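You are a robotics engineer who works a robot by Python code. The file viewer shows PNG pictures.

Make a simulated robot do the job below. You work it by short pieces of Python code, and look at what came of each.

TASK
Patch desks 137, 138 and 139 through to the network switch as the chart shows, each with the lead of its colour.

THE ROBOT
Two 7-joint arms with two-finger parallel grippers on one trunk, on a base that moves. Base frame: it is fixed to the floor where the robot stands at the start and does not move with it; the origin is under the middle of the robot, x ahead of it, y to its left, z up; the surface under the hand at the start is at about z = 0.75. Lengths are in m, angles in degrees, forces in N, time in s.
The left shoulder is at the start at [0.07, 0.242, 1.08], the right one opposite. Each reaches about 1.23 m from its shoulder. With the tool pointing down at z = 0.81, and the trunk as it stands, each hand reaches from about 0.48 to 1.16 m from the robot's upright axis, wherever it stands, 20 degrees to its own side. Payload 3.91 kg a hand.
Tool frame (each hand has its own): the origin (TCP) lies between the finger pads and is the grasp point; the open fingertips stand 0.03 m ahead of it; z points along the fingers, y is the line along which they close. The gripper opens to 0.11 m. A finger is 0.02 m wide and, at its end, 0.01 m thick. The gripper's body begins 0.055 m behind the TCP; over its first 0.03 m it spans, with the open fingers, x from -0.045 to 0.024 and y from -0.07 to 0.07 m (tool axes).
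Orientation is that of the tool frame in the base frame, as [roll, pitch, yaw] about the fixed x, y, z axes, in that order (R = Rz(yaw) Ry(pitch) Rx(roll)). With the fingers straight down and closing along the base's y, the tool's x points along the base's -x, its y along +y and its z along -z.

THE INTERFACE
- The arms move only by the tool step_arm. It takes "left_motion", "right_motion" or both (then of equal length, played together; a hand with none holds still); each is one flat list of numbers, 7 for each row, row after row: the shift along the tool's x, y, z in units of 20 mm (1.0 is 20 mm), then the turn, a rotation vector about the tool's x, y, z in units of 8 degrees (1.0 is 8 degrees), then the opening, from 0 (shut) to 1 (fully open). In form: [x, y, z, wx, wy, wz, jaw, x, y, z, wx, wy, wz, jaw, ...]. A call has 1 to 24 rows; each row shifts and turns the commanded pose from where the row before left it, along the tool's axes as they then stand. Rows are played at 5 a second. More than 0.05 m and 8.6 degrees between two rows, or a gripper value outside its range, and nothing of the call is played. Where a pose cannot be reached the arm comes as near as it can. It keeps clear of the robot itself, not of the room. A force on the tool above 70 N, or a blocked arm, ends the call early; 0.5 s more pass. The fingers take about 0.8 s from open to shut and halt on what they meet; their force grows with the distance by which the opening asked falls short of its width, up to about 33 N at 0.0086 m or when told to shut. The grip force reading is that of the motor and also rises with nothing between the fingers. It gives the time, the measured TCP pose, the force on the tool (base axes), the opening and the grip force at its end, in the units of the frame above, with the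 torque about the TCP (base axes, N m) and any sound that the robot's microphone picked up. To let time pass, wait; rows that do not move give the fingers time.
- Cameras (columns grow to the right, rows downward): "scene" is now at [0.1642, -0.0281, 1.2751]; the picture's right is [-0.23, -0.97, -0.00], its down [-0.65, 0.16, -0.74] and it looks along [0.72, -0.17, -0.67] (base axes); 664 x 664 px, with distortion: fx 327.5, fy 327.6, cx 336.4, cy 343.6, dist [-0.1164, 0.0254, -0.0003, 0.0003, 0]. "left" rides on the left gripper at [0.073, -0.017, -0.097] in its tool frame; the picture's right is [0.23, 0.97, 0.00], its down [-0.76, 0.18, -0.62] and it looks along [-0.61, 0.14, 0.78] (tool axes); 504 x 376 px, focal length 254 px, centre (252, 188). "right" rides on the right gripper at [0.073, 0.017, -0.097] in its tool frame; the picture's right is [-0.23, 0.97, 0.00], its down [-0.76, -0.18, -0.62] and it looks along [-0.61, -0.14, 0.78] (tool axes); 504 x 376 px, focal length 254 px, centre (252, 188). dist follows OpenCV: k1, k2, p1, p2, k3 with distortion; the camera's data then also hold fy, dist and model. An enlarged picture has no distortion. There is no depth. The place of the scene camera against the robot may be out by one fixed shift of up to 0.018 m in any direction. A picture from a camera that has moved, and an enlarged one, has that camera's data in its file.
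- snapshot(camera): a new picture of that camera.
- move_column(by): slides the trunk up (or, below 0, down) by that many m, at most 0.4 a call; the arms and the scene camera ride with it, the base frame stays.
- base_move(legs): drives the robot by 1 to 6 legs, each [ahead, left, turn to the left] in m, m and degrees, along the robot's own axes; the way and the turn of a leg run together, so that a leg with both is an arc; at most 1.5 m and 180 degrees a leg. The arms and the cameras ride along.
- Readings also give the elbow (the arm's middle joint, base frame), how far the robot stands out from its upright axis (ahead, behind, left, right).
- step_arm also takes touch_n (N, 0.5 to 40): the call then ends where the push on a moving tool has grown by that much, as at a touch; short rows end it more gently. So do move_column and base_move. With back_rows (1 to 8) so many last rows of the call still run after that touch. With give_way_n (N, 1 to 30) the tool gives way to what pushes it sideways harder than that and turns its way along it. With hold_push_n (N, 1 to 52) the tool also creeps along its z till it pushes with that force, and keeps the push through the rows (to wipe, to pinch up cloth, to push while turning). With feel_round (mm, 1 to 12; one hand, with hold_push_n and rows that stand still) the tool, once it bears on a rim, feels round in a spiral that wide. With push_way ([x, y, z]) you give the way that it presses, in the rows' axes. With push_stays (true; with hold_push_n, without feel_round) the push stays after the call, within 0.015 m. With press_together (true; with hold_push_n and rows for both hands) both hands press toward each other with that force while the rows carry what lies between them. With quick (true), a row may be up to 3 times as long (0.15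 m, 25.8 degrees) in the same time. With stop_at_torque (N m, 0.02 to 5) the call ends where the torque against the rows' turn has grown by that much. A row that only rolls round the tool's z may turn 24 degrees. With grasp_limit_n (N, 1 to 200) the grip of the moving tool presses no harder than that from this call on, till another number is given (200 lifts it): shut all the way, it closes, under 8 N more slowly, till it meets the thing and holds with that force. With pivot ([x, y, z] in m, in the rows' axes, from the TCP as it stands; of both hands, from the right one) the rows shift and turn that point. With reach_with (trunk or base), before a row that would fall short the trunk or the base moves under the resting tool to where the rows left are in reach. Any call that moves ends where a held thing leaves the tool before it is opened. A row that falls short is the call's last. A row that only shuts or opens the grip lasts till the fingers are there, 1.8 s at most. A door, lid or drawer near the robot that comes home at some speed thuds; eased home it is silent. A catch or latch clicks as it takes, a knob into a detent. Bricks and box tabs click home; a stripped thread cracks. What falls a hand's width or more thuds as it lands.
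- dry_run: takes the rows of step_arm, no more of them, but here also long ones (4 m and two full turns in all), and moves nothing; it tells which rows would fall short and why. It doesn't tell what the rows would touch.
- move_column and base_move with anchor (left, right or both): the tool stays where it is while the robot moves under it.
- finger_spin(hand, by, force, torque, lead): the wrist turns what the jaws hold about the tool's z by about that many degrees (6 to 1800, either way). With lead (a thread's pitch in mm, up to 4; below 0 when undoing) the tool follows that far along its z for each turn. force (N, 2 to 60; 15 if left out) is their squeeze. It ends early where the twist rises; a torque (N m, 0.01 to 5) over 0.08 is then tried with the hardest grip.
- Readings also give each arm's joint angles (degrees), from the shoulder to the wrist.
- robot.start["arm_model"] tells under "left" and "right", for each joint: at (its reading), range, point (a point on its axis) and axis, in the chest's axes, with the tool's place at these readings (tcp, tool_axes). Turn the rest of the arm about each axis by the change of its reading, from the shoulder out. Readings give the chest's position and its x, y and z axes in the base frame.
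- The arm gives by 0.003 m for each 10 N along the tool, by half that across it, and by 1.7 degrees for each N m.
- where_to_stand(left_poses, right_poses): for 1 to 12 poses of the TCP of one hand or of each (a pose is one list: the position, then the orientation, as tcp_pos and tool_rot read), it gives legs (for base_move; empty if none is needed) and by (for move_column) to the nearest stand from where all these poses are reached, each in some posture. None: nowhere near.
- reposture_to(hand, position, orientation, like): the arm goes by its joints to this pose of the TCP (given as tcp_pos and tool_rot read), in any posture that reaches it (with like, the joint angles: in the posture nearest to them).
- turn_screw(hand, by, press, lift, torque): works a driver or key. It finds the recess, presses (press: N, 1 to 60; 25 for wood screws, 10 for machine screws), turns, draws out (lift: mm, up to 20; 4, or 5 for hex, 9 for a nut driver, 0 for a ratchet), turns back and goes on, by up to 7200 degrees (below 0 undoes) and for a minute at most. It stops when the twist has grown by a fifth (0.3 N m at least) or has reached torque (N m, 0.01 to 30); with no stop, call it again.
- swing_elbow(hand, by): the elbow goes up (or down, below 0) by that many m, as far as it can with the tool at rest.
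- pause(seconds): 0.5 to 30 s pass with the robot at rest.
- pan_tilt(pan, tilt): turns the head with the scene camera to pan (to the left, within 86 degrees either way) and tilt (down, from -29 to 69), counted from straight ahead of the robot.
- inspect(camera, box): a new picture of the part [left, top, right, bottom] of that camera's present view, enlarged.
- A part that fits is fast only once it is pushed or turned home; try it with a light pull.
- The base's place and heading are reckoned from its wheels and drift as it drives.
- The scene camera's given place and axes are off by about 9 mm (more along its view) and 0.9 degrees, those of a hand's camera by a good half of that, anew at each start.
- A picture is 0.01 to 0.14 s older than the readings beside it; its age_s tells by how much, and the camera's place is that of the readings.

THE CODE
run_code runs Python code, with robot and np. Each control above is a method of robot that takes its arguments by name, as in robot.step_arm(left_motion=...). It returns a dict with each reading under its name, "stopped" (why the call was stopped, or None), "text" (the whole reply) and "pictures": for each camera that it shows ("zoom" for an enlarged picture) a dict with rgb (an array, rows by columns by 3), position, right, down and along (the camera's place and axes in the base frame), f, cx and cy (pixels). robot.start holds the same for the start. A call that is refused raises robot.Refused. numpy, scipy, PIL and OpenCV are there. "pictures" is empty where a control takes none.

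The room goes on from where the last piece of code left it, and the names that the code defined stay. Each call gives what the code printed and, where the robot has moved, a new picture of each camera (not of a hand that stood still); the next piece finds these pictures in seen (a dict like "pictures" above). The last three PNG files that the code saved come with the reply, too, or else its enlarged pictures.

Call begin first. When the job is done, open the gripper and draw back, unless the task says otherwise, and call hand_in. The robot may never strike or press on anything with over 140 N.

Request:
begin()

```text
The code runs in /workdir/runs/start0.
clock: 0.0
left_tcp_pos: [0.6354, 0.0906, 1.1799]
left_tool_rot: [180.0, -0.1, -179.9]
left_ft_force: [0.5, -0.2, -0.4]
left_ft_torque: [0.01, 0.0, 0.02]
left_width: 0.1101
left_gripper_force: 0.0
left_joint angles: [96.9, 35.8, -63.9, 111.9, -72.6, 115.2, -98.6]
left_elbow: [0.5207, 0.5332, 1.1502]
right_tcp_pos: [0.5749, -0.5141, 1.1499]
right_tool_rot: [-179.9, -0.2, -180.0]
right_ft_force: [0.8, 1.0, 0.6]
right_ft_torque: [-0.01, -0.03, 0.04]
right_width: 0.1103
right_gripper_force: 0.1
right_joint angles: [102.4, 79.3, -72.4, 115.1, -74.5, 115.4, -140.4]
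right_elbow: [0.1979, -0.7678, 1.1183]
trunk travel left (down, up): [-0.525, 0.415]
robot x, y, heading: [-0.0016, 0.0024, 0.1]
stands out: [0.687, 0.27, 0.62, 0.856]
chest position: [0.0091, -0.0022, 1.0789]
chest axes: [[1.0, 0.0, -0.008], [0.0, 1.0, 0.0026], [0.008, -0.0026, 1.0]]
head pan, tilt: [-13.4, 41.7]
at 0 s; pictures: scene, right, left
```

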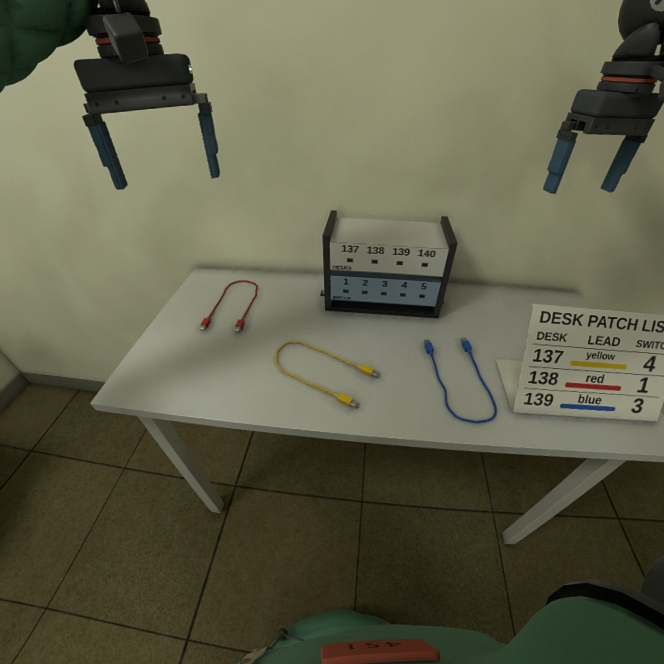

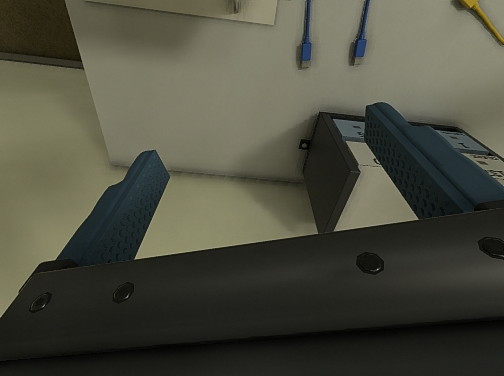

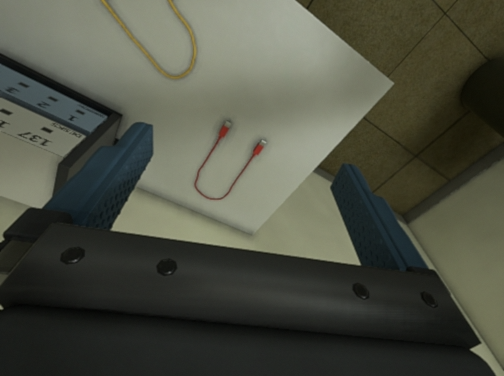

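```python
from PIL import Image
import json
print(robot.start.keys())
print(json.dumps(robot.start['arm_model'], default=str))
def save(p, name):
    Image.fromarray(np.asarray(p['rgb']).astype(np.uint8)).save(name)
r=robot.inspect(camera='scene', box=[310,195,470,335]); save(r['pictures']['zoom'],'a.png'); z1=r['pictures']['zoom']
print({k:v for k,v in z1.items() if k!='rgb'}, z1['rgb'].shape)
r=robot.inspect(camera='scene', box=[490,280,664,440]); save(r['pictures']['zoom'],'b.png')
r=robot.inspect(camera='scene', box=[260,310,510,440]); save(r['pictures']['zoom'],'c.png')
print({k:v for k,v in robot.start['pictures']['scene'].items() if k!='rgb'})
```

```text
dict_keys(['stopped', 'text', 'clock', 'left_tcp_pos', 'left_tool_rot', 'left_ft_force', 'left_ft_torque', 'left_width', 'left_gripper_force', 'left_joint angles', 'left_elbow', 'right_tcp_pos', 'right_tool_rot', 'right_ft_force', 'right_ft_torque', 'right_width', 'right_gripper_force', 'right_joint angles', 'right_elbow', 'trunk travel left (down, up)', 'robot x, y, heading', 'stands out', 'chest position', 'chest axes', 'head pan, tilt', 'pictures', 'arm_model'])
{"left": {"at": [96.92, 35.78, -63.9, 111.92, -72.57, 115.17, -98.64], "range": [[-66.0, 170.0], [-23.0, 147.0], [-147.0, 147.0], [2.0, 144.0], [-164.0, 164.0], [-115.0, 115.0], [-172.0, 172.0]], "point": [[0.0613, 0.1587, 0.0008], [0.0613, 0.2453, 0.0006], [0.1918, 0.3402, 0.0173], [0.5137, 0.5346, 0.0749], [0.5686, 0.402, 0.1543], [0.6128, 0.0989, 0.3005], [0.6137, 0.0986, 0.2455]], "axis": [[0.0, -1.0, 0.0026], [-0.1285, 0.0026, 0.9917], [-0.8046, -0.5849, -0.1027], [0.3704, -0.3591, -0.8566], [-0.1303, 0.893, -0.4307], [0.9884, 0.1511, 0.0143], [-0.0151, 0.0038, 0.9999]], "slides": [false, false, false, false, false, false, false], "tcp": [0.6157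, 0.0981, 0.1105], "tool_axes": [[-0.9999, -0.0009, -0.0151], [-0.0009, 1.0, -0.0038], [0.0151, -0.0038, -0.9999]]}, "right": {"at": [102.44, 79.32, -72.44, 115.06, -74.52, 115.41, -140.43], "range": [[-66.0, 170.0], [-23.0, 147.0], [-147.0, 147.0], [2.0, 144.0], [-164.0, 164.0], [-115.0, 115.0], [-172.0, 172.0]], "point": [[0.0613, -0.1531, 0.0016], [0.0613, -0.2397, 0.0019], [0.0906, -0.3991, 0.009], [0.1904, -0.7645, 0.0443], [0.3199, -0.7025, 0.1235], [0.5541, -0.5065, 0.2718], [0.5549, -0.5067, 0.2168]], "axis": [[0.0, -1.0, 0.0026], [0.2233, -0.0025, -0.9747], [0.1807, -0.9826, 0.0439], [-0.502, -0.0537, 0.8632], [0.6897, 0.5774, 0.437], [-0.637, 0.7708, -0.0132], [0.0151, -0.0046, -0.9999]], "slides": [false, false, false, false, false, false, false], "tcp": [0.5569, -0.5073, 0.0818], "tool_axes": [[-0.9999, -0.0001, -0.0151], [0.0, 1.0, -0.0046], [0.0151, -0.0046, -0.9999]]}}
{'position': array([ 0.1642, -0.0281,  1.2751]), 'right': array([-2.319e-01, -9.727e-01, -7.000e-04]), 'down': array([-0.653 ,  0.1561, -0.7411]), 'along': array([ 0.721 , -0.1714, -0.6714]), 'f': 1305.5, 'cx': 107.8, 'cy': 658.2, 'age_s': 0.036} (664, 664, 3)
{'position': array([ 0.1642, -0.0281,  1.2751]), 'right': array([-2.319e-01, -9.727e-01, -7.000e-04]), 'down': array([-0.653 ,  0.1561, -0.7411]), 'along': array([ 0.721 , -0.1714, -0.6714]), 'f': 327.5, 'cx': 336.4, 'cy': 343.6, 'fy': 327.6, 'dist': array([-0.1164,  0.0254, -0.0003,  0.0003,  0.    ]), 'model': 'radial', 'age_s': 0.036}
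at 0 s; pictures: a.png, b.png, c.png
```

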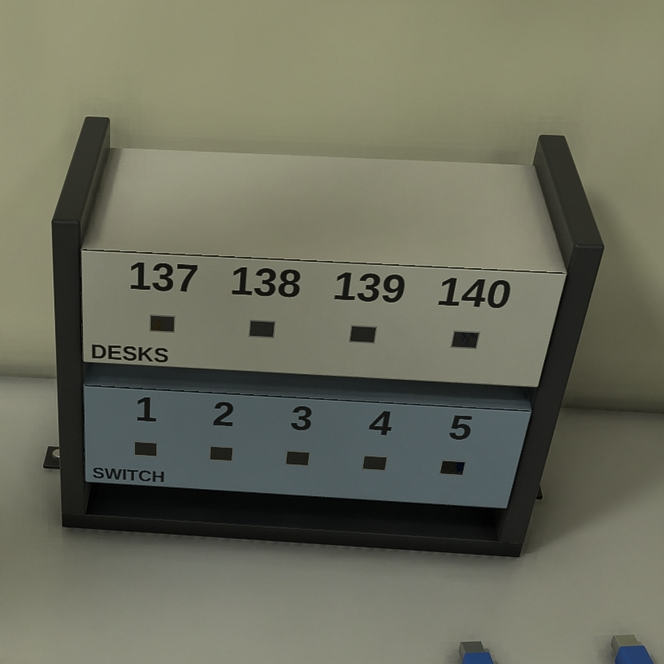

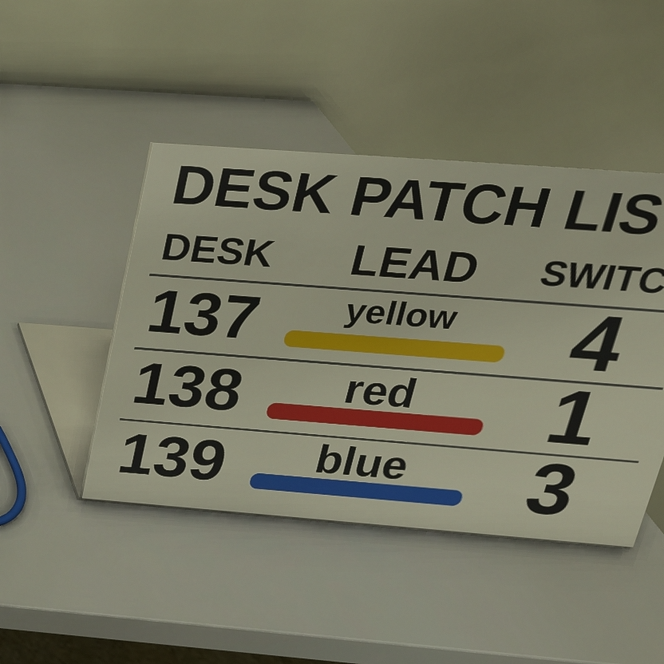

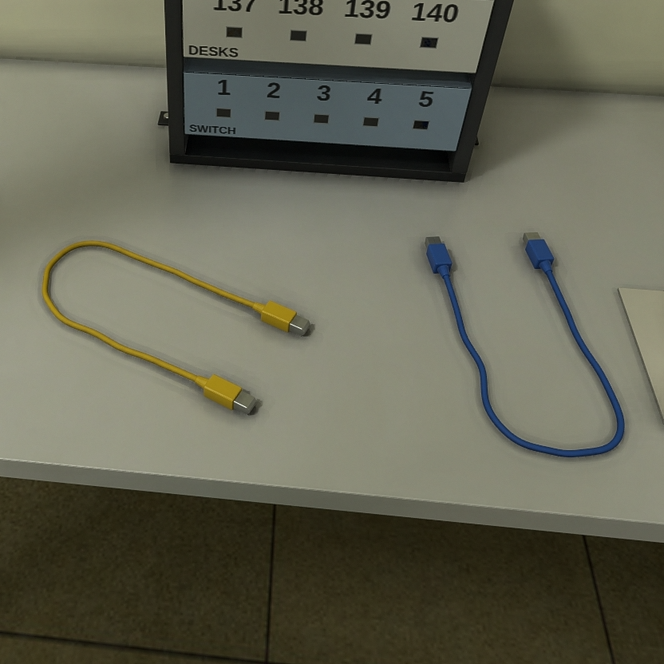

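```python
import cv2
from scipy.spatial.transform import Rotation as Rot
np.set_printoptions(precision=4, suppress=True, linewidth=150)
def ray(p,u,v):
    if 'dist' in p and p['dist'] is not None and np.any(p['dist']):
        K=np.array([[p['f'],0,p['cx']],[0,p.get('fy',p['f']),p['cy']],[0,0,1]])
        xy=cv2.undistortPointsIter(np.array([[[u,v]]],float),K,np.array(p['dist']),None,None,(3,50,1e-9))[0,0]
    else: xy=[(u-p['cx'])/p['f'],(v-p['cy'])/p.get('fy',p['f'])]
    d=np.array(p['along'])+xy[0]*np.array(p['right'])+xy[1]*np.array(p['down'])
    return np.array(p['position']), d/np.linalg.norm(d)
def onz(p,u,v,z):
    o,d=ray(p,u,v); return o+d*(z-o[2])/d[2]
def onplane(p,u,v,p0,n):
    o,d=ray(p,u,v); return o+d*np.dot(np.array(p0)-o,n)/np.dot(d,n)
def proj(p,X):
    d=np.array(X)-p['position']; z=d@p['along']; x=d@p['right']/z; y=d@p['down']/z
    if 'dist' in p and p['dist'] is not None:
        k=p['dist']; r2=x*x+y*y; s=1+k[0]*r2+k[1]*r2*r2+k[4]*r2**3
        x,y=x*s+2*k[2]*x*y+k[3]*(r2+2*x*x), y*s+k[2]*(r2+2*y*y)+2*k[3]*x*y
    return np.array([p['cx']+p['f']*x,p['cy']+p.get('fy',p['f'])*y])
def tri(obs):
    A=np.zeros((3,3));b=np.zeros(3)
    for p,u,v in obs:
        o,d=ray(p,u,v); M=np.eye(3)-np.outer(d,d);A+=M;b+=M@o
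    X=np.linalg.solve(A,b)
    return X,[np.linalg.norm(np.cross(X-ray(p,u,v)[0],ray(p,u,v)[1])) for p,u,v in obs]
def zoom(cam,box,name=None):
    p=robot.inspect(camera=cam,box=[int(x) for x in box])['pictures']['zoom']
    if name: save(p,name)
    return p
S0=robot.start['pictures']['scene']
for n,(u,v) in dict(redL=(205,324),redR=(239,326),y1=(370,371),y2=(348,401),b1=(429,347),b2=(466,346),rackFL=(325,310),rackFR=(439,318),tabFL=(91,403),tabBL=(195,268),tabBR=(578,292),tabF=(664,455),chartBL=(513,412),chartBR=(657,421),chartbase=(497,359)).items():
    print(n,onz(S0,u,v,0.75))
za=zoom('scene',[320,350,400,430],'a.png')
zb=zoom('scene',[185,270,265,350],'b.png')
r=robot.pan_tilt(pan=-30,tilt=38)
print(r['text'])
zc=zoom('scene',[380,280,600,500],'c.png')
```

```text
redL [0.8821 0.154  0.75  ]
redR [0.8518 0.0656 0.75  ]
y1 [ 0.6241 -0.213   0.75  ]
y2 [ 0.5558 -0.145   0.75  ]
b1 [ 0.665  -0.3738  0.75  ]
b2 [ 0.647 -0.464  0.75 ]
rackFL [ 0.8665 -0.1635  0.75  ]
rackFR [ 0.763  -0.4496  0.75  ]
tabFL [0.6668 0.3852 0.75  ]
tabBL [1.2023 0.2091 0.75  ]
tabBR [ 0.7859 -0.9532  0.75  ]
tabF [ 0.2787 -0.6914  0.75  ]
chartBL [ 0.4473 -0.4587  0.75  ]
chartBR [ 0.3421 -0.7508  0.75  ]
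chartbase [ 0.5889 -0.5137  0.75  ]
clock: 1.2
left_tcp_pos: [0.635, 0.0909, 1.1796]
left_tool_rot: [180.0, -0.1, -179.9]
left_ft_force: [0.1, -0.2, -0.5]
left_ft_torque: [0.0, -0.02, -0.01]
left_width: 0.1101
left_gripper_force: 0.1
left_joint angles: [96.9, 35.8, -63.9, 112.0, -72.5, 115.2, -98.6]
left_elbow: [0.5207, 0.5332, 1.1502]
right_tcp_pos: [0.5753, -0.5137, 1.1486]
right_tool_rot: [180.0, -0.2, -180.0]
right_ft_force: [0.3, -0.3, 0.6]
right_ft_torque: [-0.01, 0.01, -0.01]
right_width: 0.1103
right_gripper_force: 0.1
right_joint angles: [102.4, 79.3, -72.4, 115.0, -74.5, 115.4, -140.4]
right_elbow: [0.1992, -0.7688, 1.1177]
trunk travel left (down, up): [-0.525, 0.415]
robot x, y, heading: [-0.0016, 0.0024, 0.1]
stands out: [0.686, 0.27, 0.621, 0.856]
chest position: [0.0091, -0.0022, 1.0789]
chest axes: [[1.0, 0.0, -0.008], [0.0, 1.0, 0.0026], [0.008, -0.0026, 1.0]]
head pan, tilt: [-30.0, 38.1]
at 1 s; pictures: scene, a.png, b.png, c.png
```

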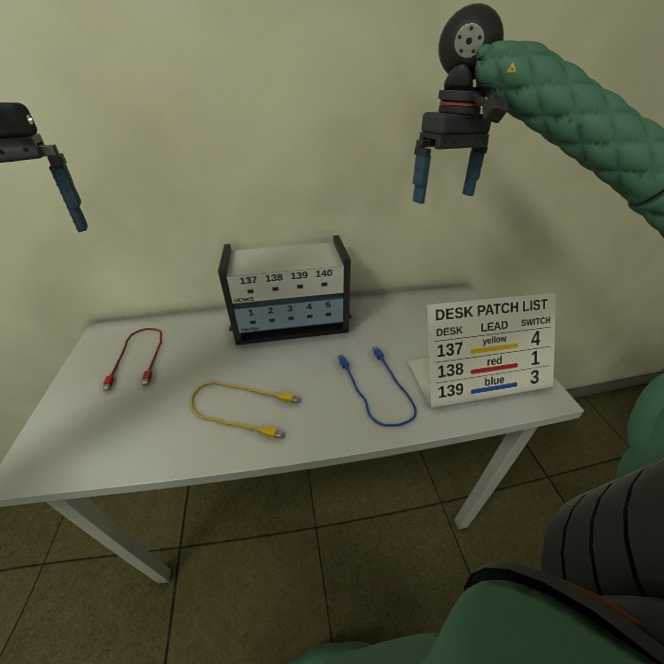

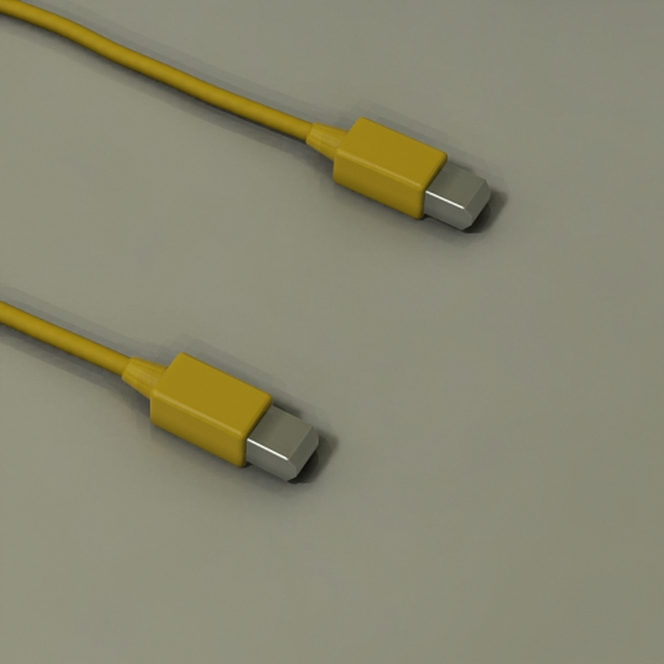

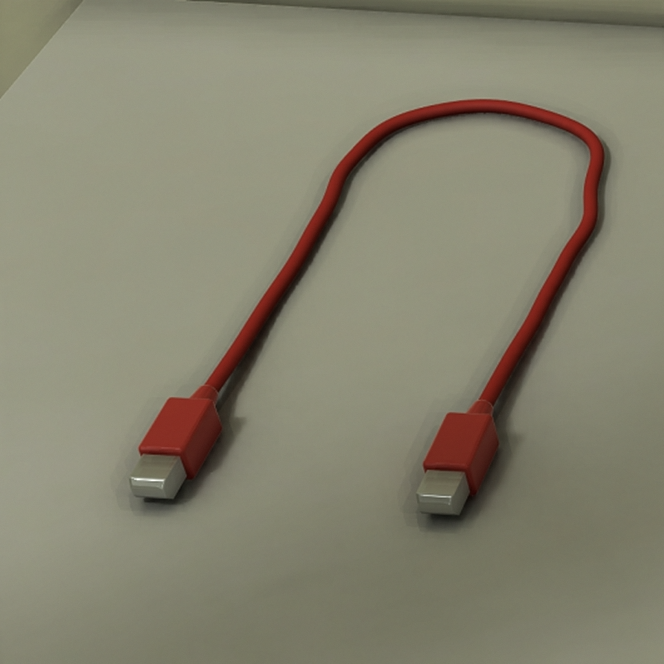

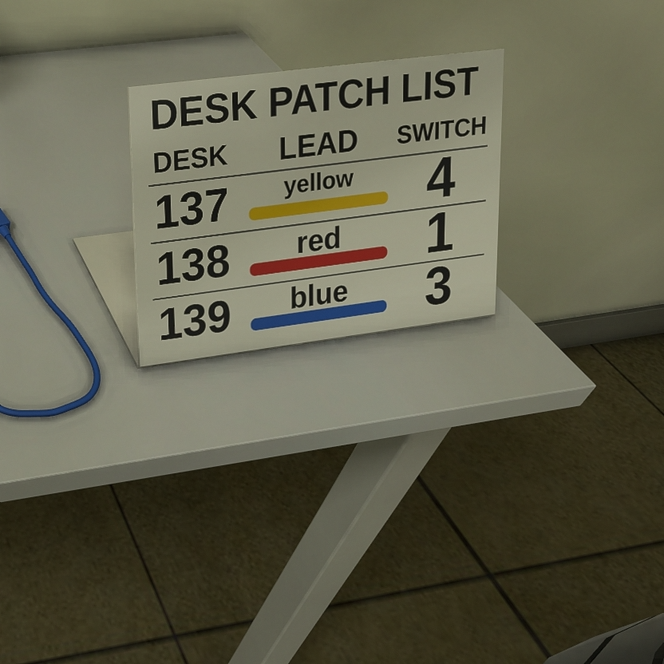

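```python
# plug geometry from za
for n,(u,v,z) in dict(bTL=(181,352,.766),bTR=(271,395,.766),bBR=(246,436,.766),bBL=(152,391,.766),botL=(152,423,.75),botR=(244,467,.75),nTa=(308,423,.763),nTb=(286,459,.763),nTc=(248,440,.763)).items():
    print(n,onz(za,u,v,z))
for n,(u,v,z) in dict(bTL=(361,117,.766),bTR=(447,154,.766),bBR=(424,189,.766),bBL=(335,150,.766)).items():
    print(n,onz(za,u,v,z))
A=onz(z1,62,527,.75);B=onz(z1,519,557,.75);print(A,B,np.linalg.norm(A-B),np.degrees(np.arctan2(*(A-B)[[1,0]]))-90)
t=(A-B)/np.linalg.norm(A-B); n=np.array([t[1],-t[0],0]); print(n)
for nm,(u,v) in {'137':(162,323),'138':(262,329),'139':(363,334),'140':(465,339),'1':(146,449),'2':(221,454),'3':(297,458),'4':(374,463),'5':(452,468),'topL':(53,220),'topR':(603,247)}.items():
    X=onplane(z1,u,v,A+n*0.005,n); print(nm,X,(X-A)@t)
ST=r
def upd(r):
    global ST
    if 'left_tcp_pos' in r: ST=r
    return r
def pose(h,r=None):
    r=r or ST
    return np.array(r[h+'_tcp_pos']), Rot.from_euler('xyz',r[h+'_tool_rot'],degrees=True).as_matrix()
def Rtool(head,tilt):
    # fingers down, leaning by tilt so that they point toward heading; camera behind
    R0=np.array([[-1,0,0],[0,1,0],[0,0,-1.]])
    return Rot.from_euler('z',head,degrees=True).as_matrix()@Rot.from_euler('y',-tilt,degrees=True).as_matrix()@R0
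def eul(R): return Rot.from_matrix(R).as_euler('xyz',degrees=True)
print(Rtool(0,35))
print(r.keys())
```

```text
bTL [ 0.5663 -0.1348  0.766 ]
bTR [ 0.5486 -0.1525  0.766 ]
bBR [ 0.5383 -0.1435  0.766 ]
bBL [ 0.5564 -0.1252  0.766 ]
botL [ 0.5592 -0.1259  0.75  ]
botR [ 0.5412 -0.1443  0.75  ]
nTa [ 0.5408 -0.1595  0.763 ]
nTb [ 0.5318 -0.1516  0.763 ]
nTc [ 0.5392 -0.1444  0.763 ]
bTL [ 0.6322 -0.2004  0.766 ]
bTR [ 0.6141 -0.2183  0.766 ]
bBR [ 0.6037 -0.2086  0.766 ]
bBL [ 0.6223 -0.1903  0.766 ]
[ 0.8634 -0.1627  0.75  ] [ 0.7615 -0.4469  0.75  ] 0.30197928679845837 -19.721144084603452
[ 0.9413 -0.3374  0.    ]
137 [ 0.8468 -0.2237  0.9015] -0.0630263245484078
138 [ 0.8268 -0.2795  0.901 ] -0.12233066403165026
139 [ 0.8068 -0.3352  0.9012] -0.18144181103208376
140 [ 0.787  -0.3906  0.9014] -0.24036484565217547
1 [ 0.8495 -0.2163  0.8126] -0.055171076511194315
2 [ 0.8332 -0.2615  0.8123] -0.10321603477967928
3 [ 0.817  -0.3069  0.8127] -0.15139358041291714
4 [ 0.8006 -0.3524  0.8124] -0.19980195838444775
5 [ 0.7843 -0.3982  0.8122] -0.24838124204662965
topL [ 0.8683 -0.1637  0.9618] 0.0006730957933311843
topR [ 0.7654 -0.4507  0.961 ] -0.3041897297418806
[[-0.8192  0.      0.5736]
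 [ 0.      1.      0.    ]
 [-0.5736  0.     -0.8192]]
dict_keys(['stopped', 'text', 'clock', 'left_tcp_pos', 'left_tool_rot', 'left_ft_force', 'left_ft_torque', 'left_width', 'left_gripper_force', 'left_joint angles', 'left_elbow', 'right_tcp_pos', 'right_tool_rot', 'right_ft_force', 'right_ft_torque', 'right_width', 'right_gripper_force', 'right_joint angles', 'right_elbow', 'trunk travel left (down, up)', 'robot x, y, heading', 'stands out', 'chest position', 'chest axes', 'head pan, tilt', 'pictures'])
at 1 s; pictures: none, as the robot has not moved
```

```python
from scipy.optimize import least_squares
AM=robot.start['arm_model']
def fk(h,q,r=None,allpts=False):
    r=r or ST
    m=AM[h]; R=np.eye(3); T=np.zeros(3); pts=[]
    for i in range(7):
        p=np.array(m['point'][i]); a=np.array(m['axis'][i]); a=a/np.linalg.norm(a)
        pts.append(R@p+T)
        Ri=Rot.from_rotvec(a*np.radians(q[i]-m['at'][i])).as_matrix()
        T=R@(p-Ri@p)+T; R=R@Ri
    C=np.array(r['chest axes']).T; c=np.array(r['chest position'])
    P=C@(R@np.array(m['tcp'])+T)+c; RR=C@R@np.array(m['tool_axes']).T
    if allpts: return P,RR,[C@p+c for p in pts]
    return P,RR
print(fk('left',ST['left_joint angles']),pose('left'))
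def ik(h,P,R,q0,dz=0):
    lo,hi=np.array(AM[h]['range']).T
    q0=np.clip(q0,lo+.5,hi-.5)
    def f(q):
        p,r=fk(h,q); return np.r_[(p+[0,0,dz]-P)*1000,Rot.from_matrix(R.T@r).as_rotvec()*300,(q-q0)*0.005]
    s=least_squares(f,q0,bounds=(lo,hi)); return s.x,np.linalg.norm(s.fun[:6])
qa=np.array(ST['left_joint angles']); qb=qa.copy(); qb[4]+=180; qb[5]*=-1; qb[6]+=180
tests={'y1':([.625,-.2,.78],-135),'y2':([.555,-.135,.78],-135),'red':([.86,.07,.78],160),'b1':([.65,-.37,.78],-5),'p4':([.76,-.34,.84],-20),'p1':([.81,-.2,.84],-20),'p137':([.81,-.21,.93],-20)}
for k,(P,hd) in tests.items():
    for q0 in (qa,qb):
        best=None
        for j7 in (q0[6],0,120,-120):
            q1=q0.copy(); q1[6]=j7
            q,e=ik('left',np.array(P),Rtool(hd,35),q1)
            if best is None or e<best[1]-0.5: best=(q,e)
        print(k,best[0].round(0),round(best[1],1),fk('left',best[0],allpts=True)[2][3])
```

```text
(array([0.625 , 0.0957, 1.1844]), array([[-1.    , -0.0003,  0.0061],
       [-0.0002,  1.    , -0.0004],
       [-0.0061, -0.0004, -1.    ]])) (array([0.635 , 0.0909, 1.1796]), array([[-1.    , -0.0017, -0.0017],
       [-0.0017,  1.    , -0.    ],
       [ 0.0017,  0.    , -1.    ]]))
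y1 [ 70.  16. -81.  97. -79.  76. 121.] 0.0 [0.5692 0.3586 0.9015]
y1 [ 62.  14. -72.  97.  94. -84. -58.] 0.0 [0.5472 0.3436 0.842 ]
y2 [ 66.  24. -80. 111. -82.  76. 127.] 0.0 [0.5392 0.4312 0.8828]
y2 [ 60.  23. -72. 111.  93. -83. -53.] 0.0 [0.5191 0.4182 0.8307]
red [ 81.  17. -91.  63. -80. 115.  29.] 0.0 [0.5925 0.3643 0.9982]
red [  81.   17.  -90.   63.   99. -115. -151.] 0.0 [0.592  0.3641 0.9945]
b1 [  82.   -8.  -98.   92. -133.   87.  -82.] 0.0 [0.5954 0.1329 1.0009]
b1 [ 82.  -8. -98.  92.  47. -87.  98.] 0.0 [0.5953 0.1327 1.001 ]
p4 [  85.   -1.  -93.   87. -129.   75. -106.] 0.0 [0.6077 0.1945 1.0262]
p4 [ 85.  -1. -93.  87.  51. -75.  74.] 0.0 [0.6077 0.1943 1.0263]
p1 [  82.   13.  -90.   95. -129.   74. -113.] 0.0 [0.6014 0.3263 1.0086]
p1 [ 82.  13. -90.  95.  51. -74.  67.] 0.0 [0.6014 0.3261 1.0086]
p137 [  88.   12.  -87.   95. -124.   77. -115.] 0.0 [0.6071 0.317  1.0597]
p137 [ 88.  12. -87.  95.  56. -77.  65.] 0.0 [0.6071 0.3168 1.0598]
at 1 s; pictures: none, as the robot has not moved
```

```python
JAW={'left':1.0,'right':1.0}
def mkrows(P0,R0,P1,R1,jaw,step=0.025,astep=6.0,nmin=1):
    rv=Rot.from_matrix(R0.T@R1).as_rotvec(); ang=np.degrees(np.linalg.norm(rv))
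    n=int(max(nmin,np.ceil(np.linalg.norm(P1-P0)/step),np.ceil(ang/astep)))
    rows=[];R=R0.copy()
    for i in range(n):
        d=R.T@((P1-P0)/n)
        rows.append(list(d/0.02)+list(np.degrees(rv)/n/8)+[jaw])
        R=R@Rot.from_rotvec(rv/n).as_matrix()
    return rows
def flat(rows): return [float(x) for r in rows for x in r]
def brief(r,h):
    print(f"t={r['clock']} {h} P={np.array(r[h+'_tcp_pos'])} rot={r[h+'_tool_rot']} F={r[h+'_ft_force']} w={r[h+'_width']} g={r[h+'_gripper_force']} q={r[h+'_joint angles']} stop={r['stopped']}")
    extra=[l for l in r['text'].split('\n') if not any(l.startswith(k) for k in ('clock','left_','right_','trunk travel','robot x','stands out','chest','head pan'))]
    if extra: print('   >>',extra)
def play(h,rows,v=True,**kw):
    for i in range(0,len(rows),24):
        r=upd(robot.step_arm(**{h+'_motion':flat(rows[i:i+24])},**kw))
        if r['stopped']: break
    if v: brief(r,h)
    return r
def goto(h,P,R=None,jaw=None,step=0.025,astep=6.0,nmin=1,v=True,**kw):
    P0,R0=pose(h)
    if R is None: R=R0
    if jaw is not None: JAW[h]=jaw
    return play(h,mkrows(P0,R0,np.array(P,float),R,JAW[h],step,astep,nmin),v=v,**kw)
def dry(h,P,R):
    P0,R0=pose(h)
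    rows=mkrows(P0,R0,np.array(P,float),R,JAW[h],0.05,12)
    print(robot.dry_run(**{h+'_motion':flat(rows)})['text'])
HD=-19.7
N=np.array([np.cos(np.radians(HD)),np.sin(np.radians(HD)),0]); Tt=np.array([-N[1],N[0],0]); Z=np.array([0,0,1.])
O=np.array([0.8634,-0.1627,0.])
def W(n,t,z): return O+n*N+t*Tt+z*Z
def TF(X): d=np.array(X)-O; return np.array([d@N,d@Tt,d[2]])
dry('left',W(-0.12,-0.12,0.95),Rtool(HD,35))
r=goto('left',W(-0.12,-0.12,0.95),Rtool(HD,35))
print(W(-0.12,-0.12,0.95),eul(Rtool(HD,35)))
r=upd(robot.pan_tilt(pan=-18,tilt=38))
```

```text
every row is in reach
t=5.7 left P=[ 0.7084 -0.2324  0.9498] rot=[-179.9, 35.0, 160.1] F=[0.5, -0.5, 0.5] w=0.1101 g=0.1 q=[94.4, 11.2, -90.9, 106.6, -120.7, 80.4, -101.1] stop=None
   >> ["left joints allow a turn about the tool's z of: [80.0, -310.0]"]
[ 0.71   -0.2352  0.95  ] [180.   35.  160.3]
at 7 s; pictures: scene, left
```

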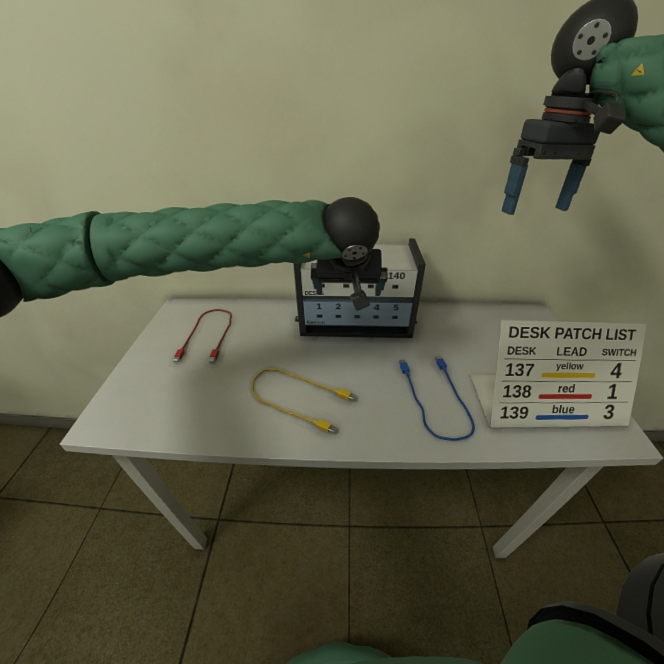

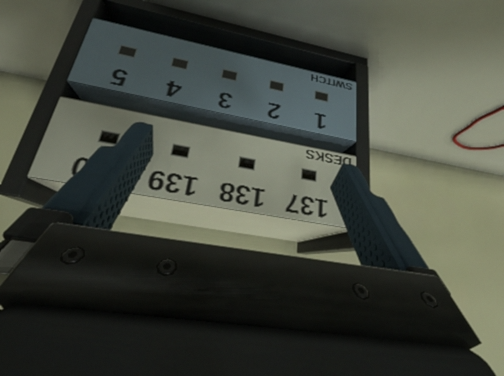

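```python
brief(ST,'left')
def snap(cam):
    r=robot.snapshot(camera=cam); upd(r); return r['pictures'][cam]
r=robot.snapshot(camera='left'); print(r.keys(), r['text'])
p=r['pictures']['left']; print({k:v for k,v in p.items() if k!='rgb'})
z=zoom('left',[210,130,294,193],'a.png'); print({k:v for k,v in z.items() if k!='rgb'},z['rgb'].shape)
z=zoom('left',[160,40,244,103],'b.png')
z=zoom('left',[80,20,370,236],'c.png')
```

```text
t=6.8 left P=[ 0.7082 -0.2324  0.9495] rot=[-179.9, 35.0, 160.1] F=[-0.1, -0.1, -0.1] w=0.1101 g=0.0 q=[94.3, 11.2, -90.9, 106.6, -120.7, 80.5, -101.0] stop=None
dict_keys(['stopped', 'text', 'taken', 'pictures']) taken
{'position': array([ 0.5937, -0.2084,  0.9872]), 'right': array([ 0.1566,  0.9789, -0.1311]), 'down': array([0.3094, 0.0775, 0.9478]), 'along': array([ 0.9379, -0.1891, -0.2908]), 'f': 253.9, 'cx': 252.0, 'cy': 188.0, 'age_s': 0.042}
{'position': array([ 0.5937, -0.2084,  0.9872]), 'right': array([ 0.1566,  0.9789, -0.1311]), 'down': array([0.3094, 0.0775, 0.9478]), 'along': array([ 0.9379, -0.1891, -0.2908]), 'f': 1515.6, 'cx': 252.0, 'cy': 346.2, 'age_s': 0.042} (376, 504, 3)
at 7 s; pictures: a.png, b.png, c.png
```

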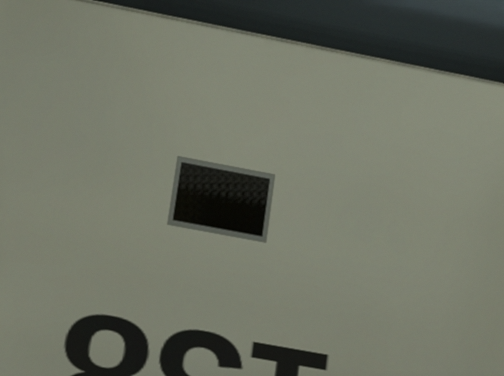

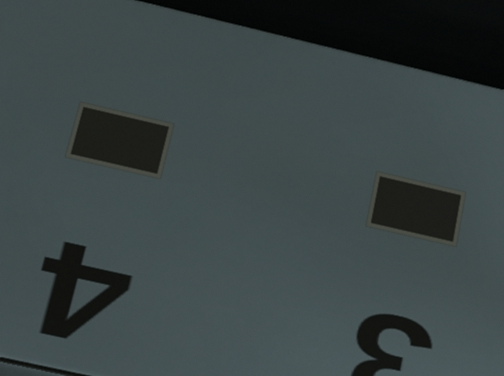

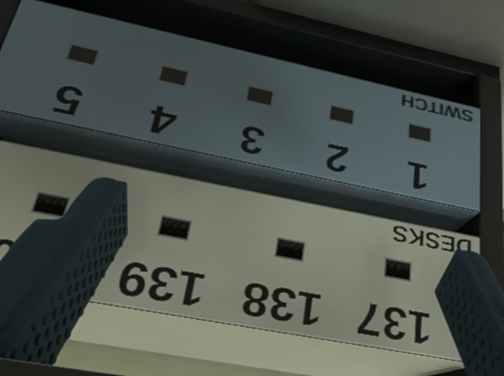

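```python
def snap(cam): return robot.snapshot(camera=cam)['pictures'][cam]
PORT0={'137':(-0.063,.901),'138':(-0.1223,.901),'139':(-0.1814,.901),'140':(-0.2404,.901),'1':(-0.0552,.8125),'2':(-0.1032,.8125),'3':(-0.1514,.8125),'4':(-0.1998,.8125),'5':(-0.2484,.8125)}
PORT={k:W(0.005,*v) for k,v in PORT0.items()}
pl=snap('left')
for k in PORT: print(k,proj(pl,PORT[k]))
def darkblob(z,near=None,amin=800,amax=60000):
    g=cv2.GaussianBlur(z['rgb'].astype(np.float32).mean(2),(0,0),1.0)
    h,w=g.shape
    if near is None: near=(w/2,h/2)
    bg=np.median(g[max(0,int(near[1])-110):int(near[1])+110,max(0,int(near[0])-130):int(near[0])+130])
    m=(g<bg*0.68).astype(np.uint8)
    n,lab,st,ce=cv2.connectedComponentsWithStats(m)
    best=None
    for i in range(1,n):
        x,y,ww,hh,a=st[i]
        if a<amin or a>amax or x==0 or y==0 or x+ww==w or y+hh==h: continue
        c=max(cv2.findContours((lab==i).astype(np.uint8),cv2.RETR_EXTERNAL,cv2.CHAIN_APPROX_NONE)[0],key=len)
        ha=cv2.contourArea(cv2.convexHull(c))
        if a/ha<0.95: continue
        ap=cv2.approxPolyDP(c,0.03*cv2.arcLength(c,True),True)
        if len(ap)!=4: continue
        d=np.hypot(*(ce[i]-near))
        if best is None or d<best[0]: best=(d,ce[i],a,ap[:,0,:])
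    return best
def zoomat(cam,uv,w=84,name=None):
    Wd,Hd=(664,664) if cam=='scene' else (504,376)
    hh=w*Hd/Wd
    x0=int(np.clip(uv[0]-w/2,0,Wd-w)); y0=int(np.clip(uv[1]-hh/2,0,Hd-hh-1))
    return zoom(cam,[x0,y0,x0+w,y0+int(round(hh))],name)
def seeports(cam='left',keys=None):
    p=snap(cam); out={}
    for k in keys or PORT:
        uv=proj(p,PORT[k])
        if not(15<uv[0]<489 and 15<uv[1]<260): continue
        z=zoomat(cam,uv); b=darkblob(z,near=proj(z,PORT[k]))
        if b is None or b[0]>110: continue
        out[k]=dict(z={kk:vv for kk,vv in z.items() if kk!='rgb'},uv=b[1],area=b[2],quad=b[3],d=b[0])
    return out
VIEWS=[]
def addview():
    r=upd(robot.pause(seconds=0.6)); o=seeports(); VIEWS.append((pose('left'),o))
    print(TF(pose('left')[0]),{k:int(v['d']) for k,v in o.items()})
addview()
```

```text
137 [286.4122 183.6425]
138 [230.4716 173.1277]
139 [171.0587 161.9602]
140 [107.7299 150.0567]
1 [299.9391 112.3633]
2 [259.4711 103.0429]
3 [216.8987  93.2379]
4 [172.0544  82.9096]
5 [124.7526  72.0154]
[-0.1226 -0.1179  0.9495] {'139': 86}
at 7 s; pictures: scene, 027_zoom.png, 028_zoom.png, 029_zoom.png
```

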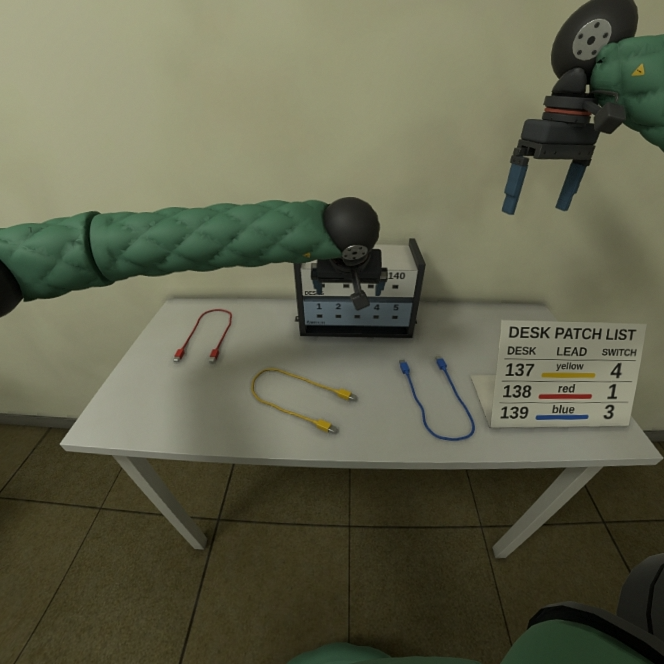

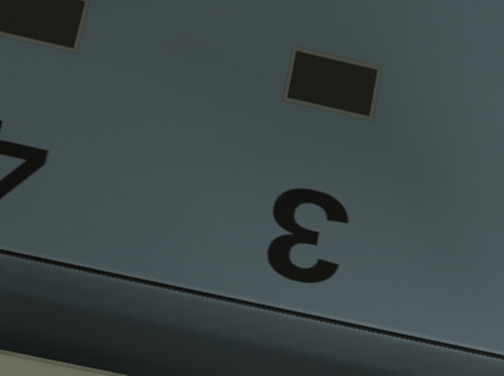

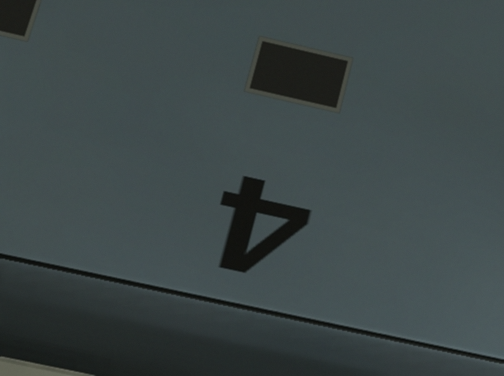

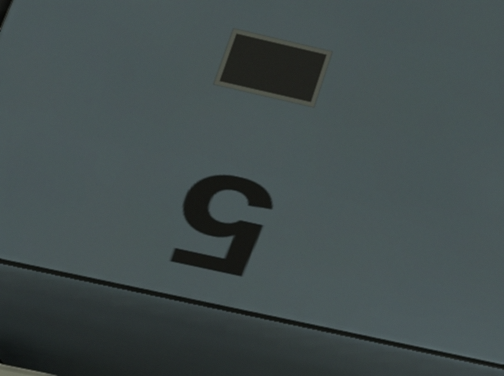

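```python
px={'137':(309,174.5),'138':(246.5,163),'139':(180,150.5),'140':(108,137),'1':(321,96),'2':(276.5,86),'3':(229.5,75),'4':(180,63),'5':(127.5,51)}
def mk(P,R,c=None):
    return None
# fit rigid shift of the port pattern to this view
ks=list(px)
def f(x): return np.concatenate([proj(pl,PORT[k]+x)-px[k] for k in ks])
s=least_squares(f,np.zeros(3)); print(s.x,TF(O+s.x),np.abs(s.fun).max())
for k in PORT: PORT[k]=PORT[k]+s.x
VIEWS=[]
addview()
```

```text
[-0.0264  0.0211 -0.0009] [-0.032   0.011  -0.0009] 1.108424260615564
[-0.1226 -0.1179  0.9495] {'137': 2, '138': 3, '139': 6, '1': 5, '2': 3, '3': 2, '4': 3, '5': 6}
at 8 s; pictures: scene, 039_zoom.png, 040_zoom.png, 041_zoom.png
```

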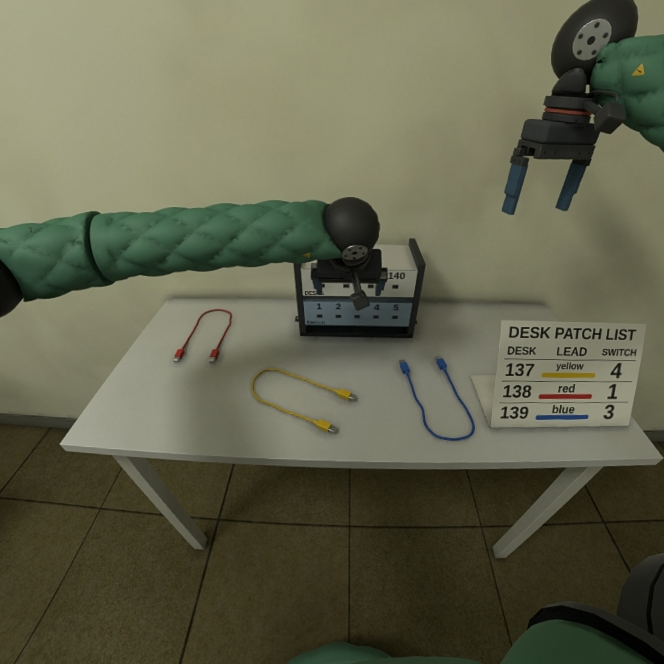

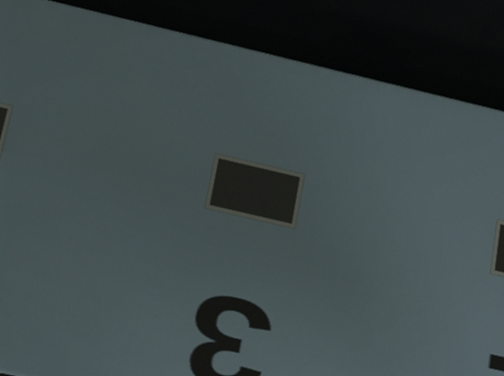

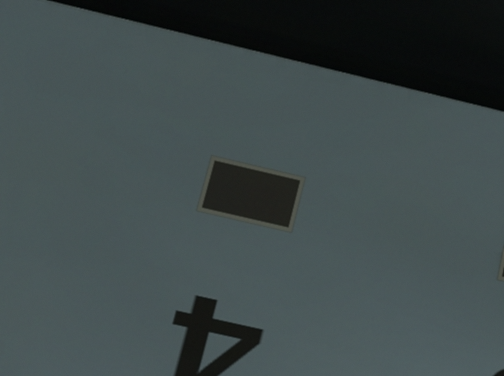

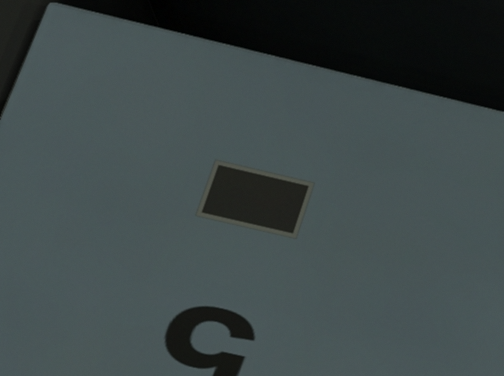

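```python
def Rz(a): return Rot.from_euler('z',a,degrees=True).as_matrix()
vs=[(-0.13,-0.10,0.88,0,35,0),(-0.14,-0.17,0.90,20,35,0),(-0.14,-0.06,0.90,-30,35,0),(-0.15,-0.12,0.93,0,15,0),(-0.13,-0.12,0.93,0,55,0),(-0.15,-0.12,0.93,-15,35,-25),(-0.15,-0.14,0.93,15,35,25),(-0.20,-0.14,0.98,0,30,0),(-0.11,-0.15,0.87,0,35,0)]
for n_,t_,z_,h_,ti,ro in vs:
    R=Rtool(HD+h_,ti)@Rz(ro)
    r=goto('left',W(n_,t_,z_),R,v=False)
    if r['stopped']: print(r['text']); break
    addview(); P1,R1=pose('left')
    print('   err',(P1-W(n_,t_,z_))*1000,np.degrees(Rot.from_matrix(R.T@R1).as_rotvec()),ST['left_joint angles'],ST['chest position'])
save(snap('left'),'a.png')
```

```text
[-0.1286 -0.0994  0.8805] {'1': 13, '2': 15, '3': 19, '5': 26}
   err [1.5007 0.1247 0.5   ] [-0.6     0.1     0.0005] [90.8, 12.7, -94.9, 108.0, -125.9, 78.2, -99.0] [0.0087, -0.0048, 1.0778]
[-0.1405 -0.1721  0.9022] {'137': 38, '138': 44, '139': 53, '1': 32, '2': 34, '3': 37, '4': 44, '5': 54}
   err [-1.1879 -1.8433  2.2   ] [ 0.0428  0.1999 -0.0822] [91.5, 2.1, -93.2, 102.8, -123.9, 93.2, -78.9] [0.0086, -0.0062, 1.0806]
[-0.139  -0.0583  0.8982] {'137': 65, '138': 55, '139': 49, '140': 44, '1': 60, '2': 57, '3': 52, '4': 47}
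   err [ 1.5316  1.2949 -1.8   ] [-0.0694 -0.4009  0.3258] [91.7, 22.4, -94.2, 111.3, -115.5, 59.7, -133.4] [0.0091, -0.0053, 1.0797]
[-0.1507 -0.1204  0.9292] {'137': 24, '138': 21, '139': 19, '1': 20, '2': 17, '3': 14, '4': 11}
   err [-0.828  -0.0878 -0.8   ] [ 0.3     0.2    -0.0005] [96.3, 9.8, -92.3, 102.0, -98.8, 82.7, -106.5] [0.0102, -0.0054, 1.0791]
[-0.1306 -0.1197  0.932 ] {'137': 36, '138': 40, '139': 44, '140': 48, '1': 28, '2': 31, '3': 35, '4': 39}
   err [-0.4574  0.4541  2.    ] [-0.0181  0.0999  0.0575] [97.3, 11.4, -100.6, 113.4, -143.7, 76.8, -85.5] [0.0099, -0.0054, 1.0789]
[-0.1487 -0.1198  0.9294] {'137': 9, '138': 13, '139': 17, '140': 9, '1': 7, '2': 6, '3': 8, '4': 12, '5': 18}
   err [ 1.272  -0.2878 -0.6   ] [-0.214  -0.0398 -0.2101] [93.4, 14.3, -92.2, 110.8, -120.0, 72.2, -87.2] [0.01, -0.0052, 1.0789]
[-0.1508 -0.1401  0.9284] {'137': 9, '138': 10, '139': 12, '140': 15, '1': 9, '2': 11, '3': 13, '4': 14}
   err [-0.7861  0.1416 -1.6   ] [-0.19    0.1043  0.0748] [102.2, 5.7, -100.1, 107.1, -116.5, 83.1, -104.2] [0.009, -0.0057, 1.0792]
[-0.2008 -0.1376  0.981 ] {'137': 5, '138': 0, '139': 4, '140': 10, '1': 5, '2': 5, '3': 5, '4': 6, '5': 9}
   err [0.0874 2.4868 1.    ] [0.25  0.    0.433] [101.2, 10.9, -92.2, 113.6, -110.5, 82.0, -94.6] [0.0093, -0.0053, 1.0792]
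[-0.1098 -0.1514  0.8691] {'2': 22, '3': 25, '4': 29}
   err [-0.274  -1.3599 -0.9   ] [ 0.0273 -0.3004 -0.2448] [93.7, 6.7, -99.1, 102.9, -124.4, 74.3, -95.6] [0.0094, -0.0047, 1.0815]
at 28 s; pictures: scene, left, a.png
```

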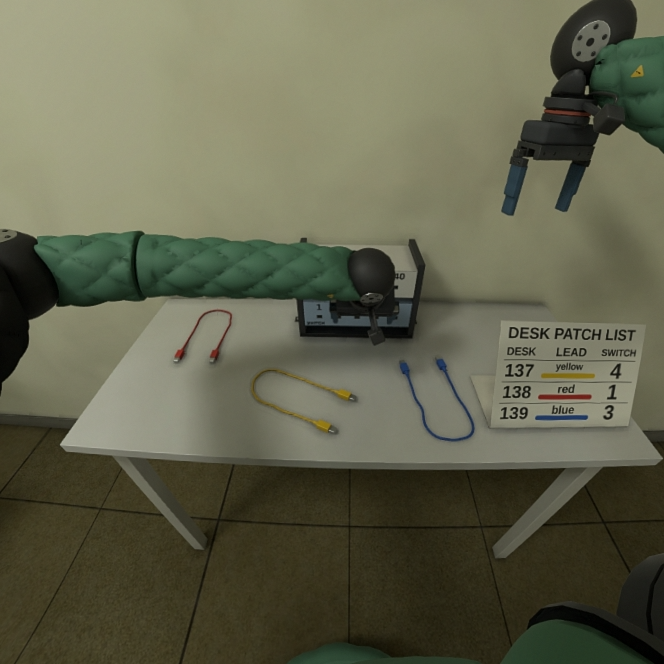

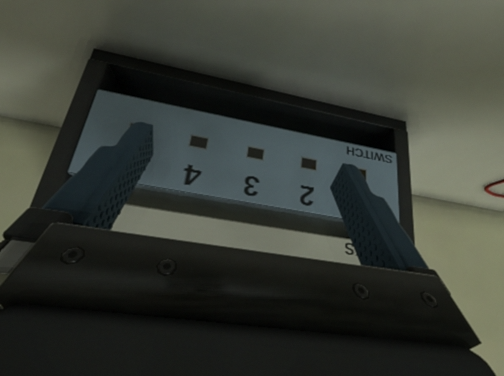

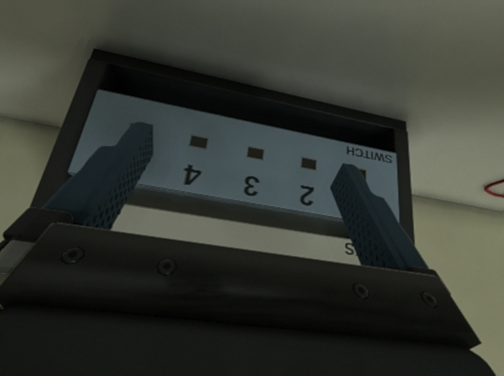

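```python
def camtool(z,PR):
    P,R=PR; C=np.array([z['right'],z['down'],z['along']]).T
    return R.T@(np.array(z['position'])-P), R.T@C
cs=[camtool(list(o.values())[0]['z'],PR) for PR,o in VIEWS]
for c in cs: print(c[0],Rot.from_matrix(c[1]).as_euler('xyz',degrees=True))
c0=np.mean([c[0] for c in cs],0); C0=Rot.from_matrix([c[1] for c in cs]).mean().as_matrix()
def portmodel(x):
    # x: centre n,t ; yaw ; z low ; z up ; pitch low ; pitch up ; dn up ; dt up
    n_=Rz(x[2])@N; t_=Rz(x[2])@Tt; c=W(x[0],x[1],0); out={}
    for i,k in enumerate('12345'): out[k]=c+t_*(2-i)*x[5]+Z*x[3]
    for i,k in enumerate(['137','138','139','140']): out[k]=c+t_*((1.5-i)*x[6]+x[8])+Z*x[4]+n_*x[7]
    return out
def res(x,show=False):
    pm=portmodel(x[:9]); c=c0+x[9:12]; C=C0@Rot.from_rotvec(np.radians(x[12:15])).as_matrix(); out=[]; pri=[]
    for j,((P,R),o) in enumerate(VIEWS):
        e=x[16+6*j:22+6*j]; P=P+e[:3]; R=R@Rot.from_rotvec(np.radians(e[3:])).as_matrix()
        pri+=list(e[:3]/0.0005)+list(e[3:]/0.1)
        for k,v in o.items():
            d=(R@C).T@(pm[k]-(P+R@c)); z=v['z']; sc=z['f']/253.9
            u=z['cx']+z['f']*x[15]*d[0]/d[2]; w=z['cy']+z['f']*x[15]*d[1]/d[2]
            out+=[(u-v['uv'][0]-0.5)/1.0,(w-v['uv'][1]-0.5)/1.0]
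    if show: print('px rms',np.sqrt(np.mean(np.square(out))),np.abs(out).max(),'pose corr rms',np.sqrt(np.mean(np.square(pri))))
    return np.r_[out,pri,x[9:12]/0.005,x[12:15]/0.6,(x[15]-1)/0.003]
x0=np.r_[-0.027,-0.14,0,0.812,0.90,0.048,0.059,0,0,np.zeros(6),1,np.zeros(6*len(VIEWS))]
s=least_squares(res,x0,x_scale='jac'); res(s.x,True)
sd=np.sqrt(np.diag(np.linalg.inv(s.jac.T@s.jac)))
print(s.x[:16]); print(sd[:16]); print(s.x[16:].reshape(-1,6)*[1000,1000,1000,1,1,1])
```

```text
[ 0.0733 -0.0166 -0.0973] [-38.676    0.0539  76.8477]
[ 0.0735 -0.0162 -0.0975] [-38.402   -0.0641  76.8717]
[ 0.0735 -0.017  -0.096 ] [-38.4545  -0.0214  76.8241]
[ 0.0732 -0.0169 -0.0977] [-38.6018   0.0799  76.8472]
[ 0.073 -0.017 -0.097] [-38.4667   0.0151  76.8776]
[ 0.073  -0.017  -0.0972] [-38.4835   0.1964  76.8768]
[ 0.0732 -0.0165 -0.0963] [-38.5641  -0.0157  76.9282]
[ 0.0721 -0.0179 -0.098 ] [-38.6582   0.0642  76.8403]
[ 0.0724 -0.0177 -0.0975] [-38.6074   0.0789  76.7564]
[ 0.0714 -0.0168 -0.097 ] [-38.4249   0.0035  76.8048]
px rms 1.6101009823687717 11.984696978172053 pose corr rms 1.1219842918264702
[-0.0443 -0.1419  0.6009  0.8178  0.9031  0.0461  0.0564 -0.0002 -0.0003  0.0053 -0.0033 -0.0024  0.1801  0.4461  0.3727  0.9942]
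[0.0007 0.0008 0.1802 0.001  0.0009 0.0002 0.0002 0.0003 0.0001 0.001  0.001  0.0011 0.1402 0.1641 0.071  0.0025]
[[-0.4179  0.2372  0.5076 -0.0177 -0.0839 -0.0136]
 [-0.5935 -0.0908 -0.3928  0.0924  0.0455 -0.007 ]
 [ 0.1438  0.1515 -0.9803  0.0243  0.0341  0.0217]
 [-0.5898  0.0574  0.125  -0.0257 -0.0589  0.1517]
 [-0.5276 -0.0428  0.2586  0.0189 -0.0234 -0.0114]
 [-0.0392  0.3416 -0.5554 -0.0788 -0.0706  0.1282]
 [ 1.6878 -0.7474 -0.5387  0.0506  0.4417 -0.2368]
 [-0.1624 -0.2657  1.3786 -0.026  -0.1576  0.0075]
 [ 0.0755 -0.3214  0.143  -0.0177 -0.1118 -0.0244]
 [ 0.4232  0.6804  0.0544 -0.0368 -0.0088 -0.0165]]
at 28 s; pictures: none, as the robot has not moved
```

```python
def camRC(z):
    C=np.array([z['right'],z['down'],z['along']]).T
    return np.array(z['position']),Rot.from_matrix(C).as_matrix()
def res2(x,mode,show=False):
    pm=portmodel(x[:9]); c=c0+x[9:12]; C=C0@Rot.from_rotvec(np.radians(x[12:15])).as_matrix(); out=[]; pri=[]
    for j,((P,R),o) in enumerate(VIEWS):
        pc,Rc=camRC(list(o.values())[0]['z']); R2=Rc@C0.T; P2=pc-R2@c0
        if mode==1: P,R=P2,R2
        if mode==2: P=(P+P2)/2; R=Rot.from_matrix([R,R2]).mean().as_matrix()
        e=x[16+6*j:22+6*j]; P=P+e[:3]; R=R@Rot.from_rotvec(np.radians(e[3:])).as_matrix()
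        pri+=list(e[:3]/0.0005)+list(e[3:]/0.1)
        for k,v in o.items():
            d=(R@C).T@(pm[k]-(P+R@c)); z=v['z']
            u=z['cx']+z['f']*x[15]*d[0]/d[2]; w=z['cy']+z['f']*x[15]*d[1]/d[2]
            e2=np.array([(u-v['uv'][0]-0.5),(w-v['uv'][1]-0.5)])
            if show and np.abs(e2).max()>2: print('out',j,k,e2)
            out+=list(e2/0.5/np.sqrt(1+(e2@e2)/2.0))
    if show: print('px rms',np.sqrt(np.mean(np.square(out)))*.5,'pose corr rms',np.sqrt(np.mean(np.square(pri))))
    return np.r_[out,pri,x[9:12]/0.005,x[12:15]/0.6,(x[15]-1)/0.003]
SOL={}
for mode in (0,1,2):
    s2=least_squares(res2,s.x,x_scale='jac',args=(mode,)); res2(s2.x,mode,True); print(mode,s2.x[:16]); SOL[mode]=s2.x
    print((s2.x[16:].reshape(-1,6)*[1000,1000,1000,1,1,1]).std(0))
```

```text
out 6 140 [24.4357 15.9608]
px rms 0.14315152956578223 pose corr rms 0.6697862720228074
0 [-0.0445 -0.141   0.265   0.8168  0.902   0.0461  0.0562  0.0001 -0.      0.0067 -0.0006 -0.0028  0.2927  0.0025  0.4509  1.0002]
[0.342  0.2385 0.5802 0.0476 0.046  0.046 ]
out 6 140 [24.1951 15.9307]
px rms 0.13932396484081996 pose corr rms 0.5350320673965747
1 [-0.0437 -0.1416  0.5739  0.8152  0.9009  0.0464  0.0566 -0.0001 -0.      0.0077 -0.0023 -0.0024  0.227   0.2854  0.3545  0.9993]
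[0.3053 0.3464 0.3668 0.0295 0.0357 0.0335]
out 6 140 [24.3152 15.946 ]
px rms 0.13718577079018082 pose corr rms 0.4725523446088645
2 [-0.0441 -0.1413  0.419   0.816   0.9014  0.0463  0.0564  0.     -0.      0.0072 -0.0015 -0.0026  0.2599  0.1436  0.4028  0.9998]
[0.2458 0.2516 0.3712 0.0344 0.023  0.0351]
at 28 s; pictures: none, as the robot has not moved
```

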